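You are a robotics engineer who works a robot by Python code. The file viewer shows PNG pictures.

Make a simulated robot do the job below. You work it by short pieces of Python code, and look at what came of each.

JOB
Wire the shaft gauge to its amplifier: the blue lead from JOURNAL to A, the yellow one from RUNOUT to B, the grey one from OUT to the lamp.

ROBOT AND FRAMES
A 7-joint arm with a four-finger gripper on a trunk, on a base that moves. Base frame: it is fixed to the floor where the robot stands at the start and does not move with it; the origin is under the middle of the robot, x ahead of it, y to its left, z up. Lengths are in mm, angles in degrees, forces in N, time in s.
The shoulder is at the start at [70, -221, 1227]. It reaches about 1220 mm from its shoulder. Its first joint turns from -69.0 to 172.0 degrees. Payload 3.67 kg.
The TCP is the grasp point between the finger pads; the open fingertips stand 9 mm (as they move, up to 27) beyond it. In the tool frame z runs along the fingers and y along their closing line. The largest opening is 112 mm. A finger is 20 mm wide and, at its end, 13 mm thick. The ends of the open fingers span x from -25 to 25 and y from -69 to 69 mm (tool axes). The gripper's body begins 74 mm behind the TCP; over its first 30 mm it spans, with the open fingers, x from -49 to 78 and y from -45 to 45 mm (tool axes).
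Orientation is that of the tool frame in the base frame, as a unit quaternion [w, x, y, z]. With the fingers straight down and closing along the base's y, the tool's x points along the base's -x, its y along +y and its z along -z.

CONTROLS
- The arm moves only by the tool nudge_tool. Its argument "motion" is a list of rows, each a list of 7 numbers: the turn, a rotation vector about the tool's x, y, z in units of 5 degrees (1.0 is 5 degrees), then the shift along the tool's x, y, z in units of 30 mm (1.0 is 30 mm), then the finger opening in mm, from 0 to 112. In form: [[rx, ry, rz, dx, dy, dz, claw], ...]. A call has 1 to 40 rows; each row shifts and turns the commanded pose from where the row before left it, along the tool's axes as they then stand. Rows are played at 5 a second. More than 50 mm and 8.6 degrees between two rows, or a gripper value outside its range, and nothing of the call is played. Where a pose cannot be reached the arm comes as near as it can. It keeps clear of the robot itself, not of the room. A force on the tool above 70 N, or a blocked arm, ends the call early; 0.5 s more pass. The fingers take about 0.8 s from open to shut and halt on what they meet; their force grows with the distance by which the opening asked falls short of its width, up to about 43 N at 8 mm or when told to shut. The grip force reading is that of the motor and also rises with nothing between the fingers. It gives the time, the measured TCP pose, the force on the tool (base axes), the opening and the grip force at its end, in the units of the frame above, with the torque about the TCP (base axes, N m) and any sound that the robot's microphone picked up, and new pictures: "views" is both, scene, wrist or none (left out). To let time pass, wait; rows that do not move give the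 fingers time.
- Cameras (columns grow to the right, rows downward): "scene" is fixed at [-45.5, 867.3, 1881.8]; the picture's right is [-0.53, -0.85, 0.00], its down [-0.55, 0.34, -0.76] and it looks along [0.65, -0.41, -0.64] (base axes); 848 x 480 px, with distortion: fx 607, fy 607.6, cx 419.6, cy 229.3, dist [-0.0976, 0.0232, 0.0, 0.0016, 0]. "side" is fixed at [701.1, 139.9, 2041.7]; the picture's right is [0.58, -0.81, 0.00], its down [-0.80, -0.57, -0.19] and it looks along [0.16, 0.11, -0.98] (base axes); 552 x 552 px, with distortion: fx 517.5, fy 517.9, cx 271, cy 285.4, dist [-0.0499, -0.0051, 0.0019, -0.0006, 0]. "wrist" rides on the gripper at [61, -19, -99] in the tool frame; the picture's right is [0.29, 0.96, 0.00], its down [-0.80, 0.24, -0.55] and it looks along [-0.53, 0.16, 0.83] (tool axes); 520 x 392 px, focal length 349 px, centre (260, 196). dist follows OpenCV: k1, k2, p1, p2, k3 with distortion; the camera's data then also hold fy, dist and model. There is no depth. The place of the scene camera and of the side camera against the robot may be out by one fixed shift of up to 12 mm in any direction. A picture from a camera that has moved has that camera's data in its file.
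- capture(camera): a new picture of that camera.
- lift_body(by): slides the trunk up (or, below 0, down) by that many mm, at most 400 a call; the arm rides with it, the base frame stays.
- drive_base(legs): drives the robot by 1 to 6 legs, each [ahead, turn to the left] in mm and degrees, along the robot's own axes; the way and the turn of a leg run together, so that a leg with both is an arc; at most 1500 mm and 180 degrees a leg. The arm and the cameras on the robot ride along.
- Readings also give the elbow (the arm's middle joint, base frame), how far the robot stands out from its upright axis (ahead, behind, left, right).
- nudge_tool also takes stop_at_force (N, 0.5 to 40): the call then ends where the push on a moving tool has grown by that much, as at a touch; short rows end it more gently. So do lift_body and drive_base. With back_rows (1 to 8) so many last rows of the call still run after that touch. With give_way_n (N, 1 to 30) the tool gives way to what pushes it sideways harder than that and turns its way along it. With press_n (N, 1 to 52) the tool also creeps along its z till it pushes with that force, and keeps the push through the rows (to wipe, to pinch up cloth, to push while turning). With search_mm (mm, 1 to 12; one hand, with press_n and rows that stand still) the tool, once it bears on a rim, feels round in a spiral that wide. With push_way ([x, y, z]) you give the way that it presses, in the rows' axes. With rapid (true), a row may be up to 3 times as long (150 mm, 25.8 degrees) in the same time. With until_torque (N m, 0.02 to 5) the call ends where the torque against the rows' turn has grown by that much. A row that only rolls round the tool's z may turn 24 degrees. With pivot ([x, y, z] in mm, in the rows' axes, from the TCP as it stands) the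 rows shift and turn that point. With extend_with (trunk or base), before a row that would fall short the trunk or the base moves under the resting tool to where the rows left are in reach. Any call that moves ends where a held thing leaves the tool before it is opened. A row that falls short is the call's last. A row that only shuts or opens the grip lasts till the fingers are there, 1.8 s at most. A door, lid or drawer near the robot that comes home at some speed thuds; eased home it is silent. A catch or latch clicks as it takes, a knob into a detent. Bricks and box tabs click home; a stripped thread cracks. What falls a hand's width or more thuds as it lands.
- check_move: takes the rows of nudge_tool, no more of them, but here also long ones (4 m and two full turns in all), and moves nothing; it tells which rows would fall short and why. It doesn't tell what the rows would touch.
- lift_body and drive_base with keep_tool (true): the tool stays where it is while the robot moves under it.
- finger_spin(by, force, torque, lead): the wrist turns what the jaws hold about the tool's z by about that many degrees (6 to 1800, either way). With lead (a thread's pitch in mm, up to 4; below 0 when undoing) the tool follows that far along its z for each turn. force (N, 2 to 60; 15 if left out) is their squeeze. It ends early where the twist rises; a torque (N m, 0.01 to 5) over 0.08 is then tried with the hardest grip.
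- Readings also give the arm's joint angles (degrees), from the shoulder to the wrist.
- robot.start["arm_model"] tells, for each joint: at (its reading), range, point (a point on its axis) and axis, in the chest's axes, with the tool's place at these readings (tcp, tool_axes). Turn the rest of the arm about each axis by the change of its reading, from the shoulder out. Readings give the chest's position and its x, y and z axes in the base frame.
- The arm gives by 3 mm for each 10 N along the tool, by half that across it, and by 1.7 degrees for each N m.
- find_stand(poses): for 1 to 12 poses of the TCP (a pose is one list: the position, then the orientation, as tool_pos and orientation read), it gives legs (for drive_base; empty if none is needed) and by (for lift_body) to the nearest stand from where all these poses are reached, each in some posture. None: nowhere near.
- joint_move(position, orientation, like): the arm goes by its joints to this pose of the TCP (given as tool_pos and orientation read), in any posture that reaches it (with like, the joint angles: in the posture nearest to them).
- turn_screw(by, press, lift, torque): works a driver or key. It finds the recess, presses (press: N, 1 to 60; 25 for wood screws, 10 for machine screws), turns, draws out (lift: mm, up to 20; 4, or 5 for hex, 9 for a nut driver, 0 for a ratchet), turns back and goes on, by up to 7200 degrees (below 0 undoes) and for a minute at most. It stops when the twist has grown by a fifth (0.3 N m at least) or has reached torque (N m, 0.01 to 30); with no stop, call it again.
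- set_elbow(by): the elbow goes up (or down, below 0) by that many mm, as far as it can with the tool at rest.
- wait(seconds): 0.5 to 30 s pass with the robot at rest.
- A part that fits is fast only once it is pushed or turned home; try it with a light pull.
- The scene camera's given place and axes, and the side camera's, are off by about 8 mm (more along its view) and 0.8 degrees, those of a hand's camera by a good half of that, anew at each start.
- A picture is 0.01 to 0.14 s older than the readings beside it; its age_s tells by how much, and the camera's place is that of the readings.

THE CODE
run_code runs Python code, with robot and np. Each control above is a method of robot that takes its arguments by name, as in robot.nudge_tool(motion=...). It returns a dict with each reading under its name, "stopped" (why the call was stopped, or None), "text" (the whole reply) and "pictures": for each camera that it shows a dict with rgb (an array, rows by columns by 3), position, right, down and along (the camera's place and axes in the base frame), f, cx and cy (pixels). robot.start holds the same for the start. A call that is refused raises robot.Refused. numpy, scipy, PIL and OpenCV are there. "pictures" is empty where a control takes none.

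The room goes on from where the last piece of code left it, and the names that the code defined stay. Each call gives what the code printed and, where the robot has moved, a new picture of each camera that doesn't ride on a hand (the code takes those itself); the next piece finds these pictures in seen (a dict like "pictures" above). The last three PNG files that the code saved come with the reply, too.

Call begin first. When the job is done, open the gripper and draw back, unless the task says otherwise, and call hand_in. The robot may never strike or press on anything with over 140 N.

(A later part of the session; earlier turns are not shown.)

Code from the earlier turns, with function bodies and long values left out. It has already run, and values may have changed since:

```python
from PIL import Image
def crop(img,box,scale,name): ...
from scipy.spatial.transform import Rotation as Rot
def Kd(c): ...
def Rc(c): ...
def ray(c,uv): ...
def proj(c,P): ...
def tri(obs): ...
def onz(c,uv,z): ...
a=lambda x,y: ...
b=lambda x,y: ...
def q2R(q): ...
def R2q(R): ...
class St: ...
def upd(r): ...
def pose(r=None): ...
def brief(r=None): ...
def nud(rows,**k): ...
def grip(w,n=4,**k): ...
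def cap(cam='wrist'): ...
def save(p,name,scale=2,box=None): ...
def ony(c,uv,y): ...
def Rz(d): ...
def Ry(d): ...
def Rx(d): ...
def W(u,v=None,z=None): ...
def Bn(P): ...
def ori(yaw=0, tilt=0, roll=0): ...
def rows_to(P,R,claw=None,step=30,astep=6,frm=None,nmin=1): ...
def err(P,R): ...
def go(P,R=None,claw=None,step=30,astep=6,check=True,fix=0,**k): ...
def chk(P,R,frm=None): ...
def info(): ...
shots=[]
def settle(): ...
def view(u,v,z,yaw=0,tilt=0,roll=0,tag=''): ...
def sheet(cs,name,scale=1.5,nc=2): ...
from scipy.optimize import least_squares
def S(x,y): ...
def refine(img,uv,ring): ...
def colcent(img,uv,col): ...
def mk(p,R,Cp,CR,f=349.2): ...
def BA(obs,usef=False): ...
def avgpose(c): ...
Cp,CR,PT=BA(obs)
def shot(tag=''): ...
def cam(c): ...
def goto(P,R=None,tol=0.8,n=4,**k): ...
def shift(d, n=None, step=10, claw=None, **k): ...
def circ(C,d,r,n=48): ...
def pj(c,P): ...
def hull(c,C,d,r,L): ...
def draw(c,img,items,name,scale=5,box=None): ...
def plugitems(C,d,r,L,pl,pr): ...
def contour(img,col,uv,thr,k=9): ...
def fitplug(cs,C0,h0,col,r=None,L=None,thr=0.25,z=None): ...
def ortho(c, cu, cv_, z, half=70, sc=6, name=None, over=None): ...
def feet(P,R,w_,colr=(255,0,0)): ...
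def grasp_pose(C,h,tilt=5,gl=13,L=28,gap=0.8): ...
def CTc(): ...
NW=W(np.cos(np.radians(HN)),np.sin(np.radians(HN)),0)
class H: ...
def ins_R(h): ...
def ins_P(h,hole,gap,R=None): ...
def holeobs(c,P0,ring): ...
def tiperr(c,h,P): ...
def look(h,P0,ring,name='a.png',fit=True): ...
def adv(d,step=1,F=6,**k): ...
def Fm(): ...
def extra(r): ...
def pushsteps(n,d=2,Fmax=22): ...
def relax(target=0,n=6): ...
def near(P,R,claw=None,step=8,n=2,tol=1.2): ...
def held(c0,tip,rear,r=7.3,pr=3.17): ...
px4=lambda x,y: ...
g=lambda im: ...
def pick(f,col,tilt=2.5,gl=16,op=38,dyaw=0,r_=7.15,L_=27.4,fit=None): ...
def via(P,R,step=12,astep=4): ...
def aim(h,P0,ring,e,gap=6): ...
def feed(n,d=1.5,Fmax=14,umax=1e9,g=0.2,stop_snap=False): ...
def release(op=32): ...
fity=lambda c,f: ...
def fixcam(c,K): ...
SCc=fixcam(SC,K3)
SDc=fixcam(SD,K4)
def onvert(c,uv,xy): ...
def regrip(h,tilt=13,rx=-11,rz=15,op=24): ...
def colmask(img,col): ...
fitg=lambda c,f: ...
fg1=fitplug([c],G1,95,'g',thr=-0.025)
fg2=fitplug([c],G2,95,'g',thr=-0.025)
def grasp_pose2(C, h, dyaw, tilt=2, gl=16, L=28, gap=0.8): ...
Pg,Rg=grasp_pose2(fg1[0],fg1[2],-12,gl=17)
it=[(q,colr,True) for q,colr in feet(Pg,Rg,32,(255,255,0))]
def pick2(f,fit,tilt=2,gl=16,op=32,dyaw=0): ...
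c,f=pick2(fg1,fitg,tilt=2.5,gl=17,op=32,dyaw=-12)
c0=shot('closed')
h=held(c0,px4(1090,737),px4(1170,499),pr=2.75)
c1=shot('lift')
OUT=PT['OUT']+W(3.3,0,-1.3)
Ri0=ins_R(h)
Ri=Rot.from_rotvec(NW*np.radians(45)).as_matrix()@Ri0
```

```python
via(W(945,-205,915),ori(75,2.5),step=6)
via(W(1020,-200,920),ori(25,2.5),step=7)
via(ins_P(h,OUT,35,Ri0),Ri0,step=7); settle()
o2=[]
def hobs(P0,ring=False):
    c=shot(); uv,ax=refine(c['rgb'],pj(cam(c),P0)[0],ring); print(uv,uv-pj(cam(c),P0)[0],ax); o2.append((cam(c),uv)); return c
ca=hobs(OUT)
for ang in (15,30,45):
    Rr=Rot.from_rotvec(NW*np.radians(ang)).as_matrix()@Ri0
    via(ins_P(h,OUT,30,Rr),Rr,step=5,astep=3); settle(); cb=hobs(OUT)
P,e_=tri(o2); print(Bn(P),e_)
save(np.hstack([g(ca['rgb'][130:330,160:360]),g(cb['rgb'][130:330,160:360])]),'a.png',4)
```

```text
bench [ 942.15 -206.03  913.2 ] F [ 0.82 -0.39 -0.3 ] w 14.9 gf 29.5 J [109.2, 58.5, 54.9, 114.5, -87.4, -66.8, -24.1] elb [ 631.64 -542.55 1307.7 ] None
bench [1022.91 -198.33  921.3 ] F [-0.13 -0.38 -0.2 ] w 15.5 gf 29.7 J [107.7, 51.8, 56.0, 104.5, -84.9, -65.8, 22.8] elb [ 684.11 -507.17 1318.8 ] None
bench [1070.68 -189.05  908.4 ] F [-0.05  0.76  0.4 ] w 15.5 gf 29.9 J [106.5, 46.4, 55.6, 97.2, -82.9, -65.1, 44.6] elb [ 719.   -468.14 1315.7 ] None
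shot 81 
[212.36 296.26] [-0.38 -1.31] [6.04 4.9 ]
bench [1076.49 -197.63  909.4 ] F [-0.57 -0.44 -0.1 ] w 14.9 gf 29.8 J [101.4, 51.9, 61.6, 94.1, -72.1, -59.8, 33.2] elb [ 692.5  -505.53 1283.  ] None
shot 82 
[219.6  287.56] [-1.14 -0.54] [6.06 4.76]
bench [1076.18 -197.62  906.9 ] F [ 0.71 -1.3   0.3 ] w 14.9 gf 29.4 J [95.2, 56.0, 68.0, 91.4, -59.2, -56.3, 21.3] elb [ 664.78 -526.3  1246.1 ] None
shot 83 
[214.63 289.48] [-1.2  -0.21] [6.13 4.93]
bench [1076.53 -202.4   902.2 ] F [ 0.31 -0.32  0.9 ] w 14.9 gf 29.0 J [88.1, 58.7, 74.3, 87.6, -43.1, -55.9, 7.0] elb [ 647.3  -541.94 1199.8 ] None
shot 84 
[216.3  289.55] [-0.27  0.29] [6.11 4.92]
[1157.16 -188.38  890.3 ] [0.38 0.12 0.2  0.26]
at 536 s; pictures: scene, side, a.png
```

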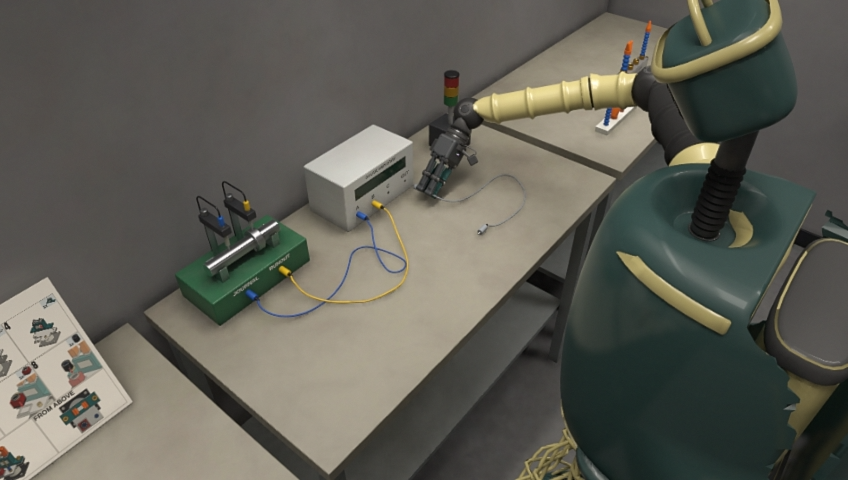

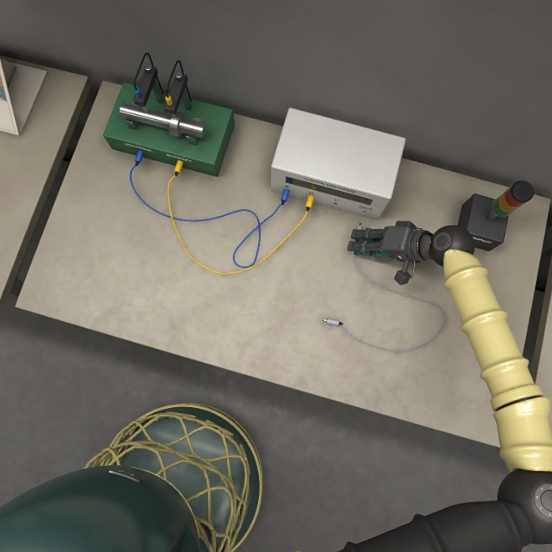

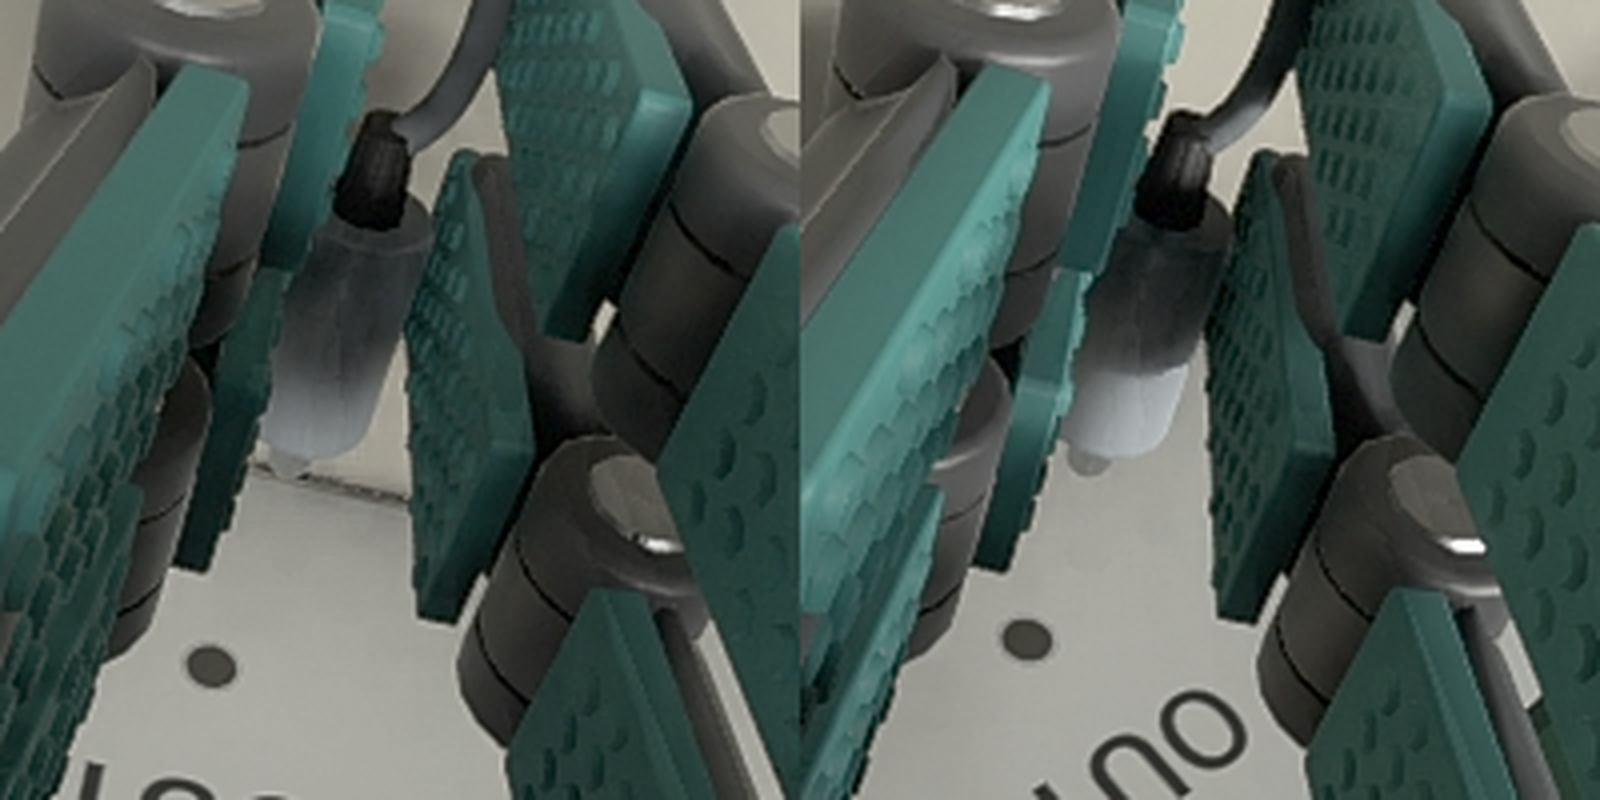

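```python
OUT=P+NW*0.3
near(ins_P(h,OUT,13,Ri),Ri,step=4); settle()
e=look(h,OUT,False)
e=aim(h,OUT,False,e,6)
```

```text
near [ 0.18 -0.38  0.01] [ 0.41  0.07 -0.11]
shot 85 
hole [1157.45 -187.82  890.04] [6.3  4.66] tip->hole [16.29  0.27  0.44]
shot 86 
hole [1157.45 -187.85  890.12] [6.33 4.61] tip->hole [ 8.41 -0.54  0.38]
at 540 s; pictures: scene, side, a.png
```

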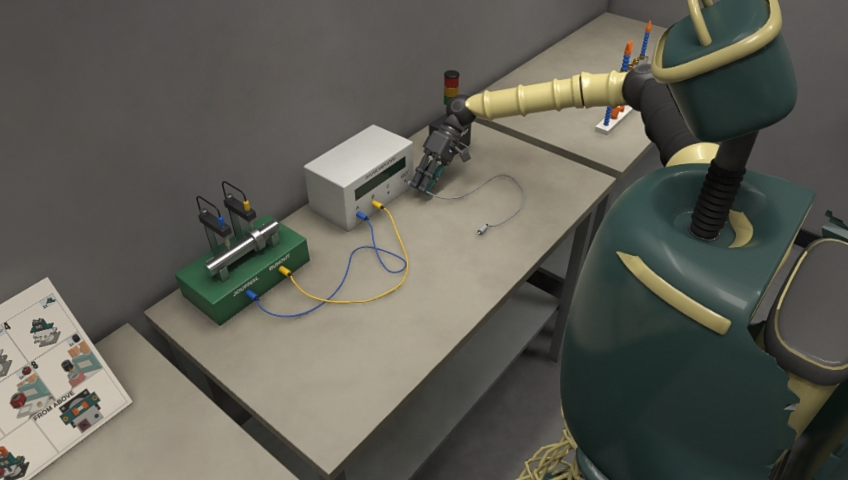

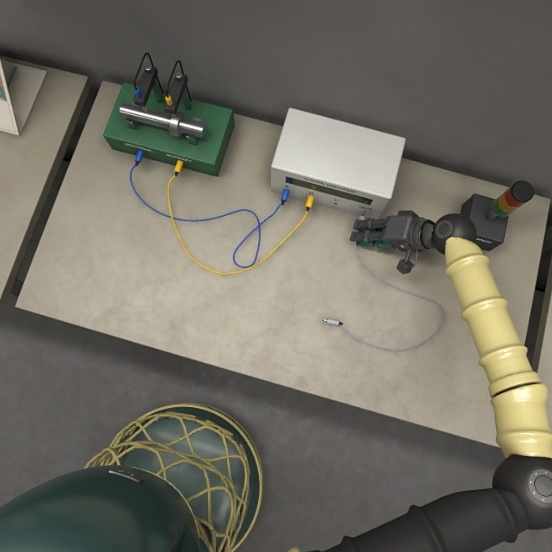

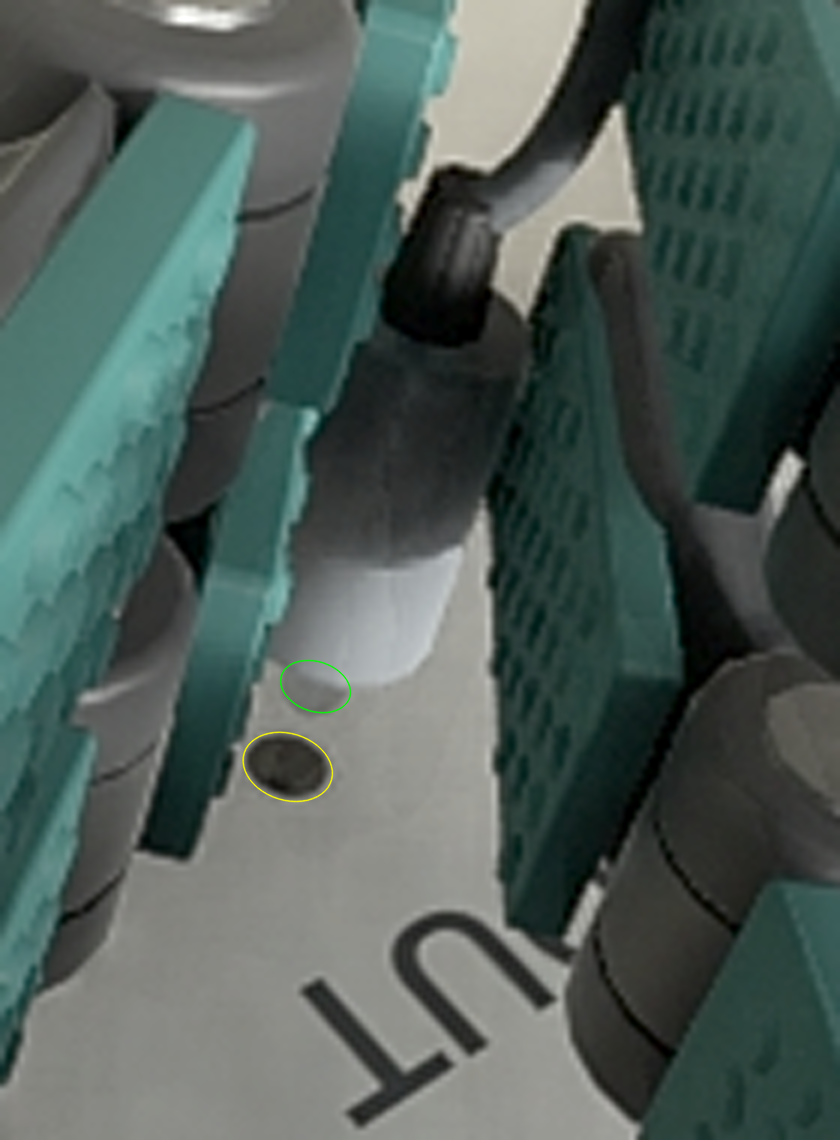

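```python
shift([0,-0.25,0.1])
r=adv(6.5,step=0.7,F=4); extra(r); Fm()
feed(4,1.0,6)
e=look(h,OUT,False,'a.png',fit=False)
```

```text
bench [1106.1  -202.91  903.4 ] F [-0.51 -0.25 -0.5 ] w 14.9 gf 29.2 J [88.4, 55.6, 73.9, 82.7, -42.0, -57.5, 5.8] elb [ 669.35 -525.03 1201.  ] stopped in row 9: the force on the tool changed by as much as was asked; the commanded pose now lies on the row's line, as far along as the tool got
  >> ["stopped in row 9: the force on the tool changed by as much as was asked; the commanded pose now lies on the row's line, as far along as the tool got"]
  meanF [-0.29  0.04 -0.38] M [0.01 0.01 0.03] u [1106.13 -202.81  903.5 ]
0 u [1106.46 -203.98  903.5 ] F [-0.88  0.02  0.01] M [-0.03 -0.02  0.  ] w 14.9
1 u [1108.76 -202.56  903.4 ] F [-1.54 -0.07  0.85] M [ 0.02 -0.01  0.05] w 14.9
2 u [1109.3  -202.53  903.7 ] F [-2.01  0.41 -0.93] M [-0.03  0.1   0.03] w 14.9
3 u [1108.23 -204.07  905.2 ] F [-3.47 -0.15  0.06] M [-0.01  0.03  0.05] w 14.9
shot 87 
by pose tip->hole [ 0.64 -0.63 -0.51]
at 548 s; pictures: scene, side, a.png
```

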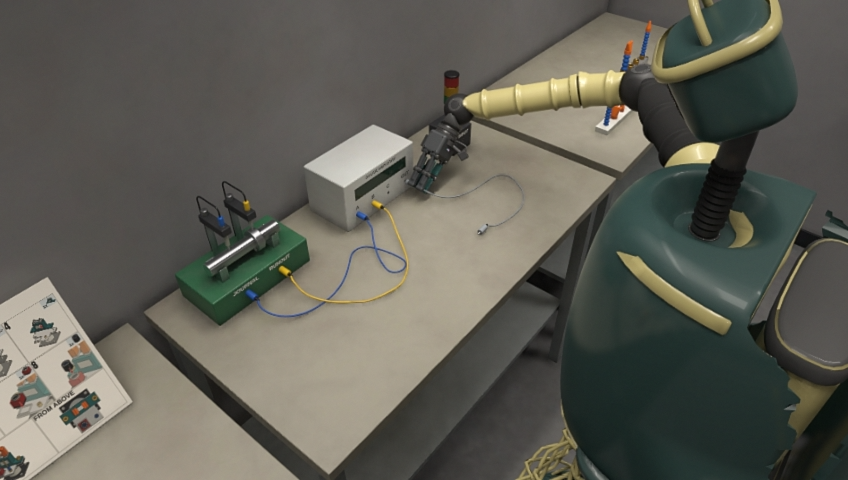

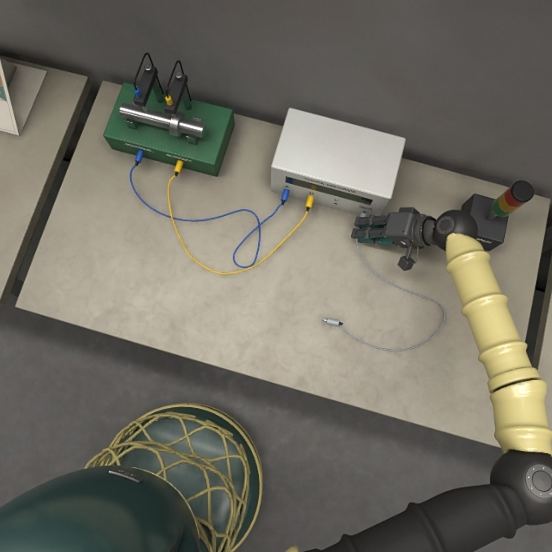

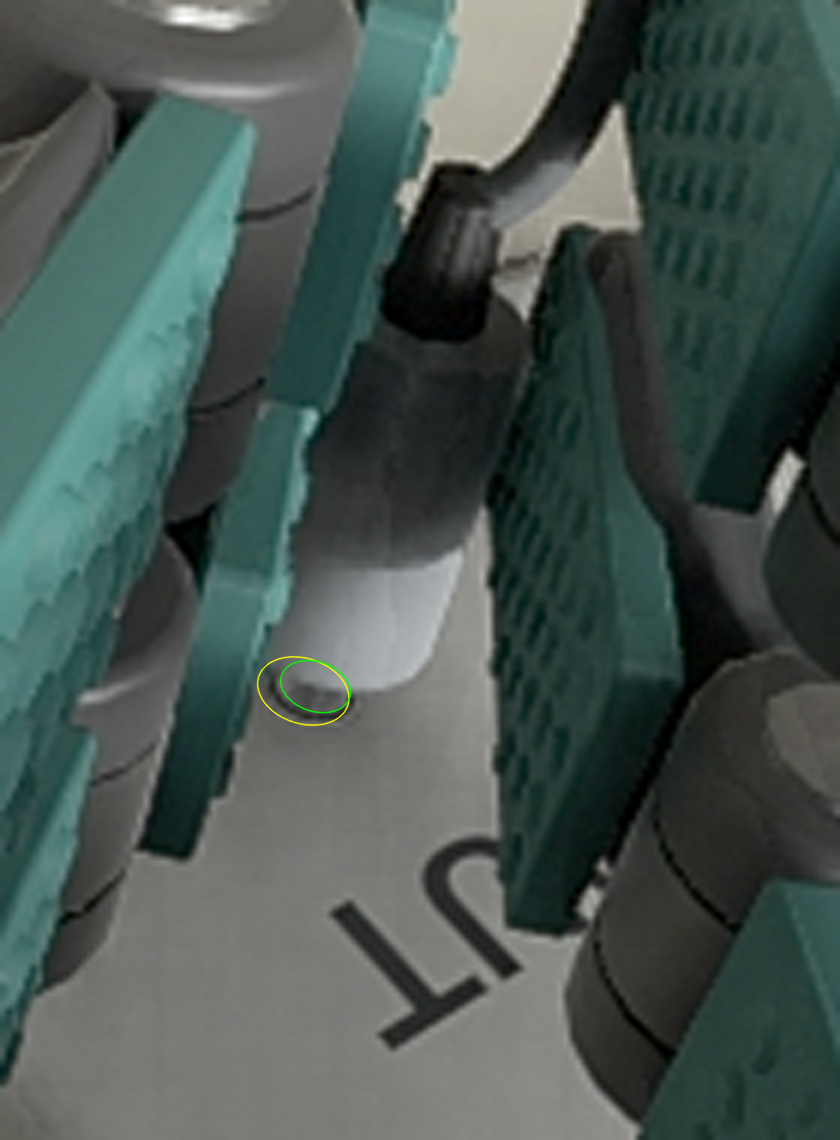

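```python
shift([0,-0.25,0.25]); settle()
feed(14,1.0,15)
e=look(h,OUT,False,'a.png',fit=False)
```

```text
0 u [1109.07 -202.88  903.7 ] F [-3.77 -0.27 -0.78] M [0.   0.09 0.06] w 14.9
1 u [1110.1  -204.18  904.5 ] F [-5.99 -1.63  0.74] M [-0.    0.05  0.01] w 14.9
2 u [1110.78 -203.15  904.8 ] F [-8.16 -0.49  0.69] M [-0.01  0.08  0.11] w 14.9
3 u [1111.19 -203.19  905.  ] F [-9.24 -0.15 -0.01] M [-0.01  0.22  0.15] w 14.9
4 u [1110.45 -203.78  904.3 ] F [-10.24   1.1    0.29] M [-0.01  0.08  0.18] w 14.9
5 u [1113.9  -203.91  903.9 ] F [-9.2   0.47  0.59] M [-0.    0.12  0.16] w 14.9
  >> ['heard: snap']
6 u [1116.26 -204.41  904.2 ] F [-8.98  0.17 -0.74] M [-0.01  0.15  0.15] w 14.9
7 u [1115.3 -202.6  904.5] F [-8.97 -0.62 -0.96] M [-0.06  0.19  0.08] w 14.9
8 u [1115.46 -202.76  904.3 ] F [-8.82 -0.67  0.57] M [0.01 0.13 0.17] w 14.9
9 u [1115.52 -202.89  904.3 ] F [-10.94   1.36   0.74] M [0.01 0.11 0.22] w 14.9
10 u [1115.65 -202.83  904.5 ] F [-15.92  -0.96   1.3 ] M [0.01 0.22 0.24] w 14.9
shot 88 
by pose tip->hole [-6.65 -0.65  0.05]
at 561 s; pictures: scene, side, a.png
```

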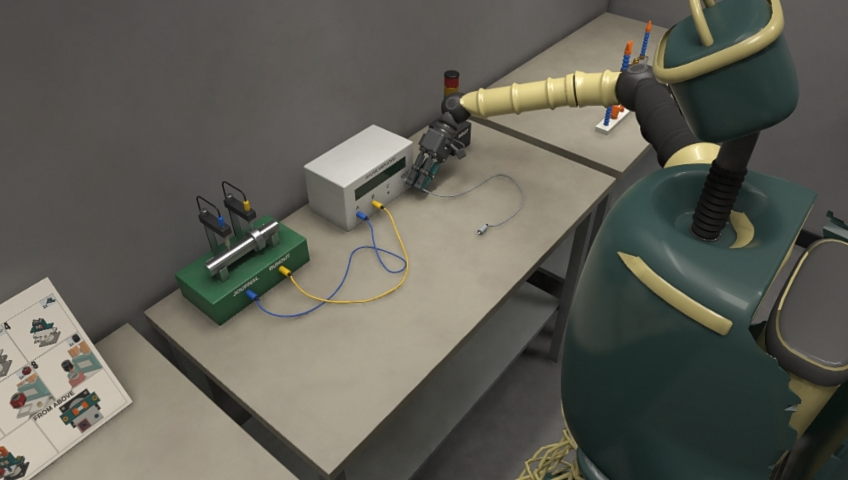

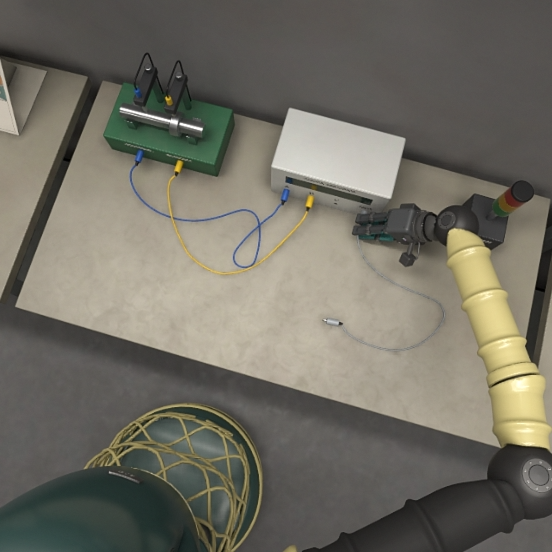

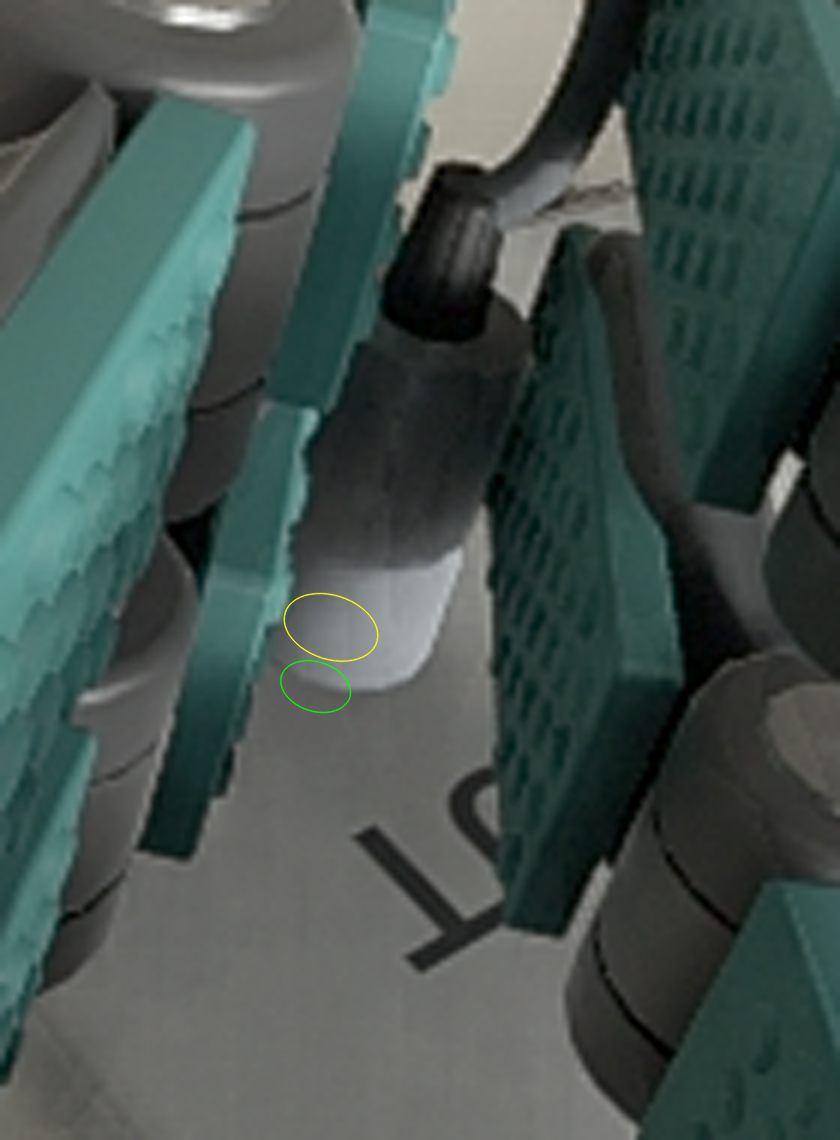

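```python
relax(2.2); relax(0)
r=nud([[0,0,0,0,0,0,w_] for w_ in (10,16,22,28,32,32)]); extra(r)
c=shot('released'); save(g(c['rgb']),'b.png',4,(160,100,360,340))
r=shift([-8,-18,18],step=4,stop_at_force=6); extra(r)
r=shift([-50,-8,25],step=10); info()
go(W(980,-220,990),ori(20,3),step=15,astep=5,check=False)
go(W(890,-210,960),ori(85,3),step=20,check=False)
go(W(882,-208,905),ori(85,3),claw=80,step=15,check=False); settle(); info()
c=shot('g2'); f=fitplug([c],fg2[0],95,'g',thr=-0.025)
Pg,Rg=grasp_pose2(f[0],f[2],-10,gl=18)
draw(cam(c),c['rgb'],[(q,colr,True) for q,colr in feet(Pg,Rg,40,(255,255,0))]+plugitems(f[0],f[1],7.2,28,9.5,2.75),'a.png',4,(120,0,400,260));
```

```text
relax [-3.62 -0.12  0.16] u [1115.49 -202.67  904.4 ] F [-5.29 -0.3   0.19]
 relax [-1.5  -0.04  0.02] u [1115.34 -202.51  904.2 ] F [-0.53 -0.09  0.39]
 relax [-0.55 -0.01  0.05] u [1115.34 -202.51  904.1 ] F [3.54 1.48 0.94]
 relax [0.27 0.18 0.11] u [1115.34 -202.51  904.1 ] F [3.94 1.75 0.89]
 relax [0.35 0.21 0.11] u [1115.3 -202.6  904.2] F [2.37 2.41 0.1 ]
 relax [0.47 0.29 0.01] u [1115.4  -202.63  904.3 ] F [-0.1   1.72 -0.52]
shot 89 released
bench [1055.16 -229.61  945.2 ] F [-0.54 -0.03 -0.5 ] w 31.4 gf 0.1 J [94.7, 62.1, 69.9, 90.5, -41.6, -58.0, 7.7] elb [ 621.21 -558.31 1235.3 ] None
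bench [ 879.39 -207.58  903.1 ] F [0.64 0.31 0.7 ] w 79.7 gf 0.1 J [108.5, 63.7, 54.2, 122.5, -91.8, -67.2, -30.1] elb [ 598.13 -565.98 1294.3 ] None
shot 90 g2
plug [ 886.55 -185.05  857.76] head 94.18 r 7.06 L 27.37 rms 0.33
at 581 s; pictures: scene, side, b.png, a.png
```

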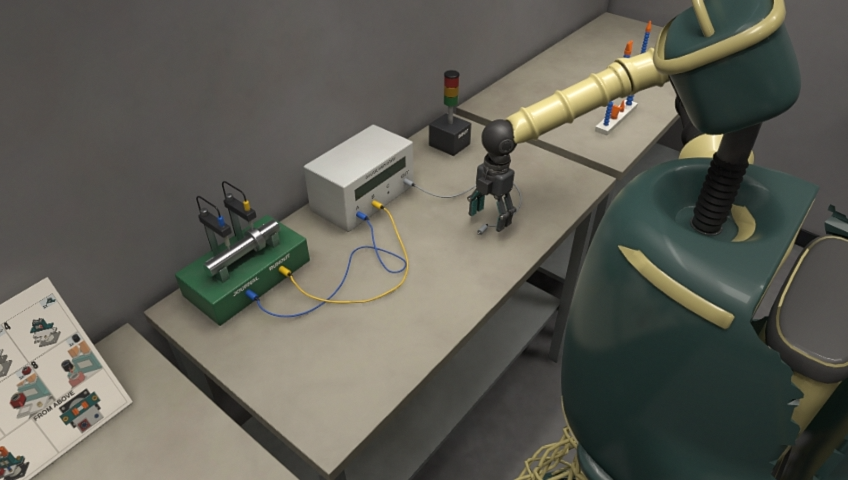

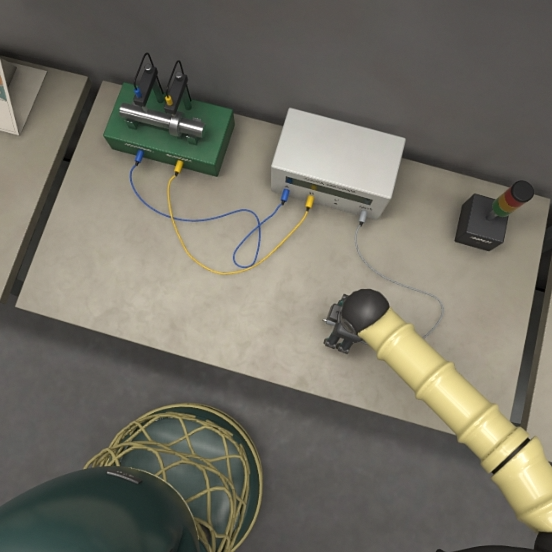

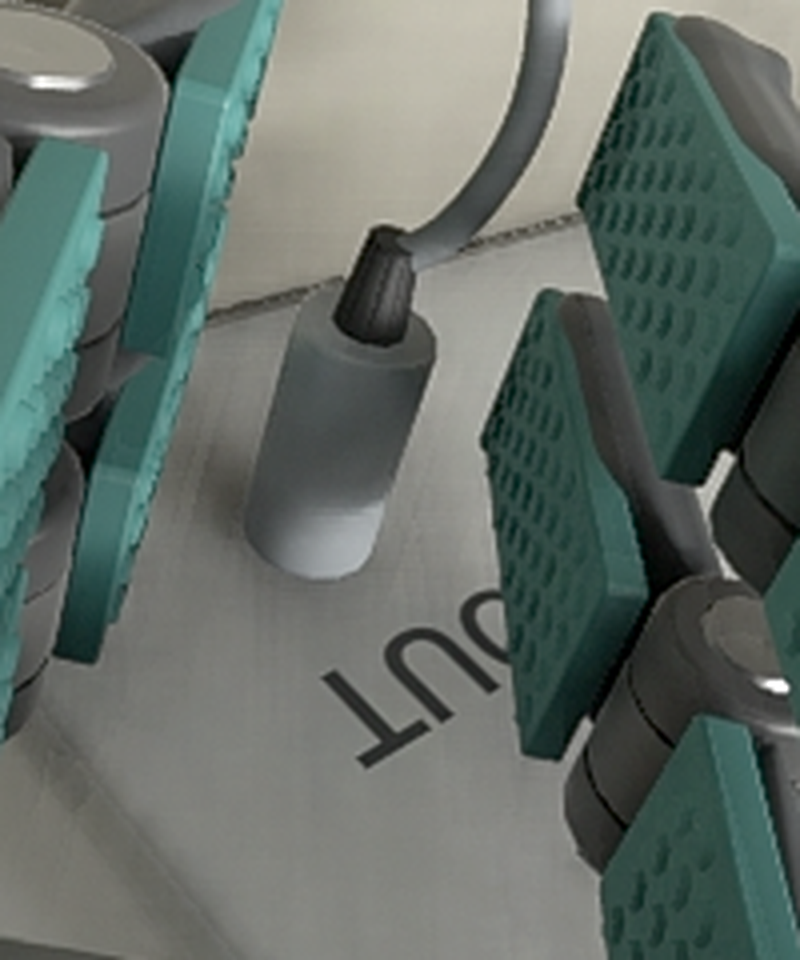

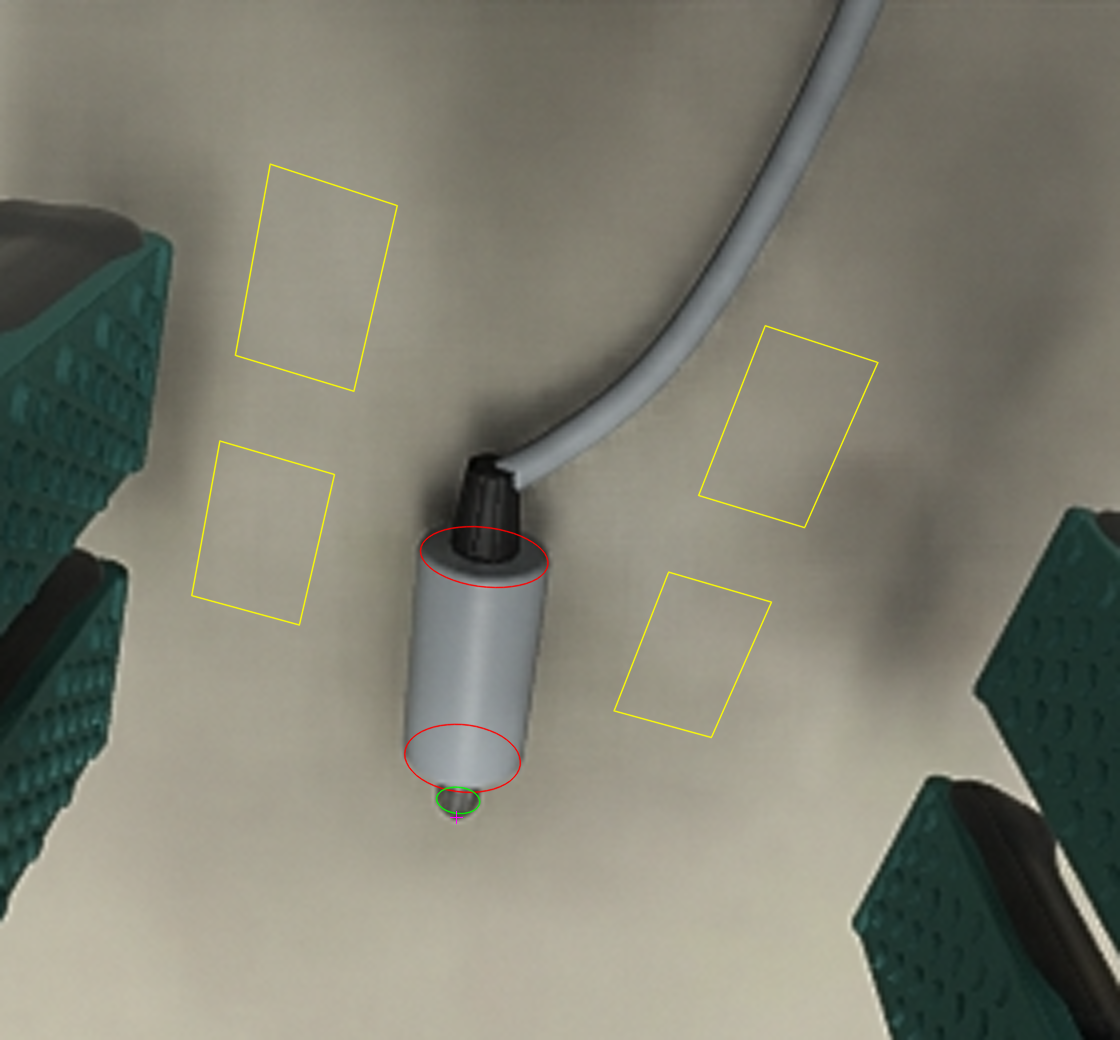

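```python
c,f=pick2(f,fitg,tilt=2,gl=19,op=37,dyaw=-10)
r=nud([[0,0,0,0,0,0,w_] for w_ in (30,24,18,12,6,0,0,0)]); info()
c0=shot('closed')
shift([0,0,14],step=2); info(); c1=shot('lift')
save(np.hstack([c0['rgb'][60:320,160:360],c1['rgb'][60:320,160:360]]),'a.png',4)
```

```text
near [-0.79 -0.8   0.26] [-0.2  -0.04  0.36]
shot 91 pre
plug [ 886.68 -185.13  857.95] head 94.08 r 7.25 L 27.5 rms 0.76
corr [ -1.24  -1.64 -19.28]
shot 92 pre
plug [ 886.87 -184.99  857.95] head 94.24 r 7.25 L 27.5 rms 1.04
corr [ 0.24 -0.32 -4.47]
bench [ 885.63 -206.35  879.1 ] F [0.87 0.97 1.3 ] w 36.8 gf 0.0 J [107.0, 62.1, 52.7, 121.1, -93.7, -65.1, -28.0] elb [ 609.32 -560.86 1289.6 ] stopped in row 12: the force on the tool changed by as much as was asked; the commanded pose now lies on the row's line, as far along as the tool got
shot 93 down
plug [ 886.   -184.74  857.95] head 93.73 r 7.25 L 27.5 rms 0.56
centre in tool [-20.47   1.2   21.17]
bench [ 885.66 -206.58  878.8 ] F [0.29 0.22 0.4 ] w 14.8 gf 39.6 J [107.0, 62.0, 52.6, 121.1, -93.6, -65.1, -28.0] elb [ 611.19 -558.22 1288.7 ] None
shot 94 closed
bench [ 885.76 -205.98  892.  ] F [-0.03  0.54 -0.9 ] w 14.8 gf 39.5 J [108.4, 62.3, 52.8, 121.5, -92.4, -66.1, -28.3] elb [ 606.87 -565.19 1296.3 ] None
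shot 95 lift
at 593 s; pictures: scene, side, a.png
```

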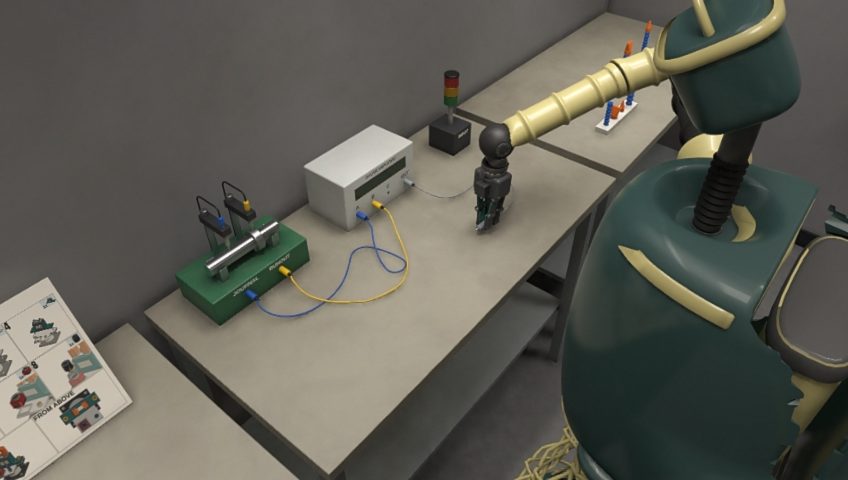

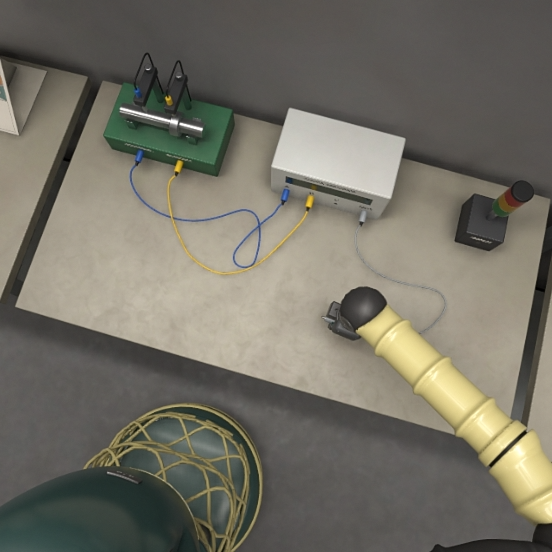

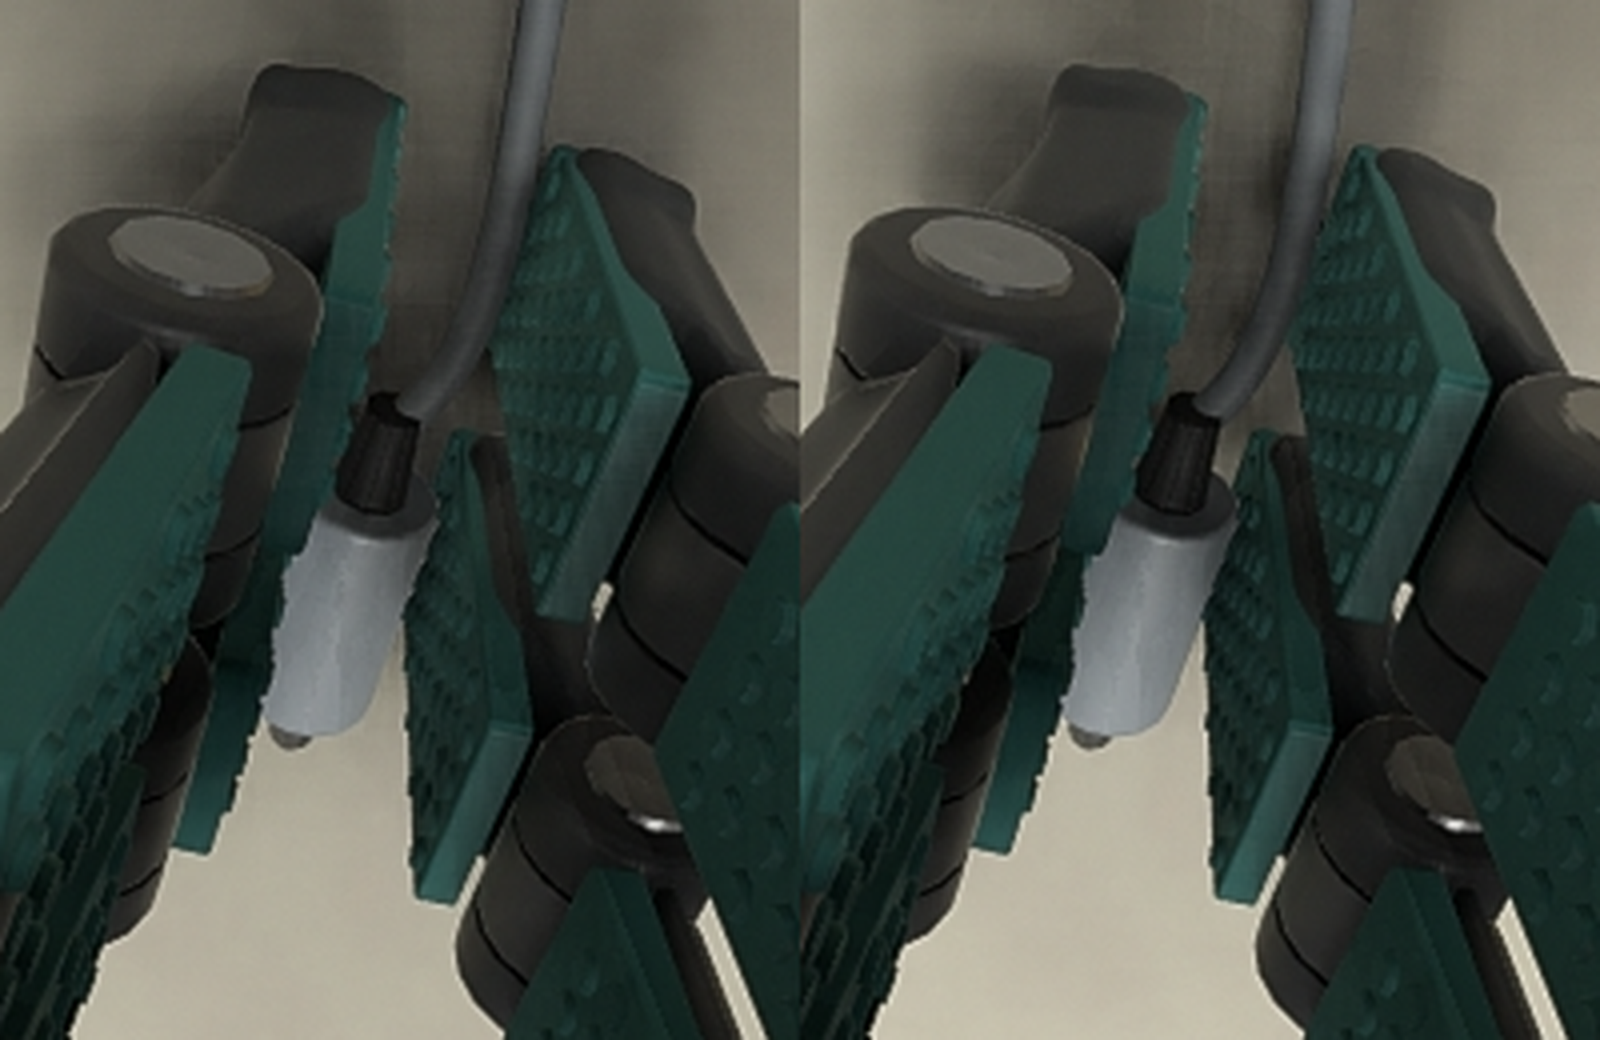

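```python
h=held(c0,px4(291,730),px4(375,502),pr=2.75)
def seq(c,hh,box=(205,150,295,260),sc=9):
    return draw(CTc(),g(c['rgb']),plugitems(hh.rear+hh.d*14,hh.d,7.1,28,9.5,2.75),None,sc,box)
def pitched(h,deg,Lb=34.6):
    # keep both picture rays, set the pitch, solve for the depths
    o=Cp; v1=(h.ball-o)/np.linalg.norm(h.ball-o); v2=(h.rear-o)/np.linalg.norm(h.rear-o)
    def f(x):
        d=v1*x[0]-v2*x[1]; return [np.linalg.norm(d)-Lb,d[2]-Lb*np.sin(np.radians(deg))]
    x=least_squares(f,[np.linalg.norm(h.ball-o),np.linalg.norm(h.rear-o)]).x
    k=H(); k.ball=o+v1*x[0]; k.rear=o+v2*x[1]; k.d=(k.ball-k.rear)/Lb; k.pr=h.pr; print(deg,k.ball,k.rear); return k
hs=[pitched(h,d_) for d_ in (2,4,6,8,10)]
Image.fromarray(np.hstack([seq(c1,h),seq(shots[80],held(shots[79],px4(1090,737),px4(1170,499),pr=2.75))])).save('a.png')
save(np.hstack([g(c1['rgb'][150:260,205:295]),g(shots[80]['rgb'][150:260,205:295])]),'b.png',9)
```

```text
ball [-46.68   1.21  21.88] rear [-13.51   1.9   20.56] len 33.2 d [-1.   -0.02  0.04] tilt 2.27 yaw -1.19
2 [-51.47   2.01  27.4 ] [-16.9    2.75  26.19]
4 [-48.9    1.58  24.44] [-14.39   2.12  22.03]
6 [-46.2    1.13  21.32] [-11.79   1.47  17.71]
8 [-43.36   0.66  18.06] [-9.09  0.79 13.24]
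10 [-40.39   0.17  14.64] [-6.32  0.09  8.63]
ball [-47.76   1.36  21.89] rear [-13.2    1.29  20.39] len 34.59 d [-1.    0.    0.04] tilt 2.5 yaw 0.11
at 593 s; pictures: a.png, b.png
```

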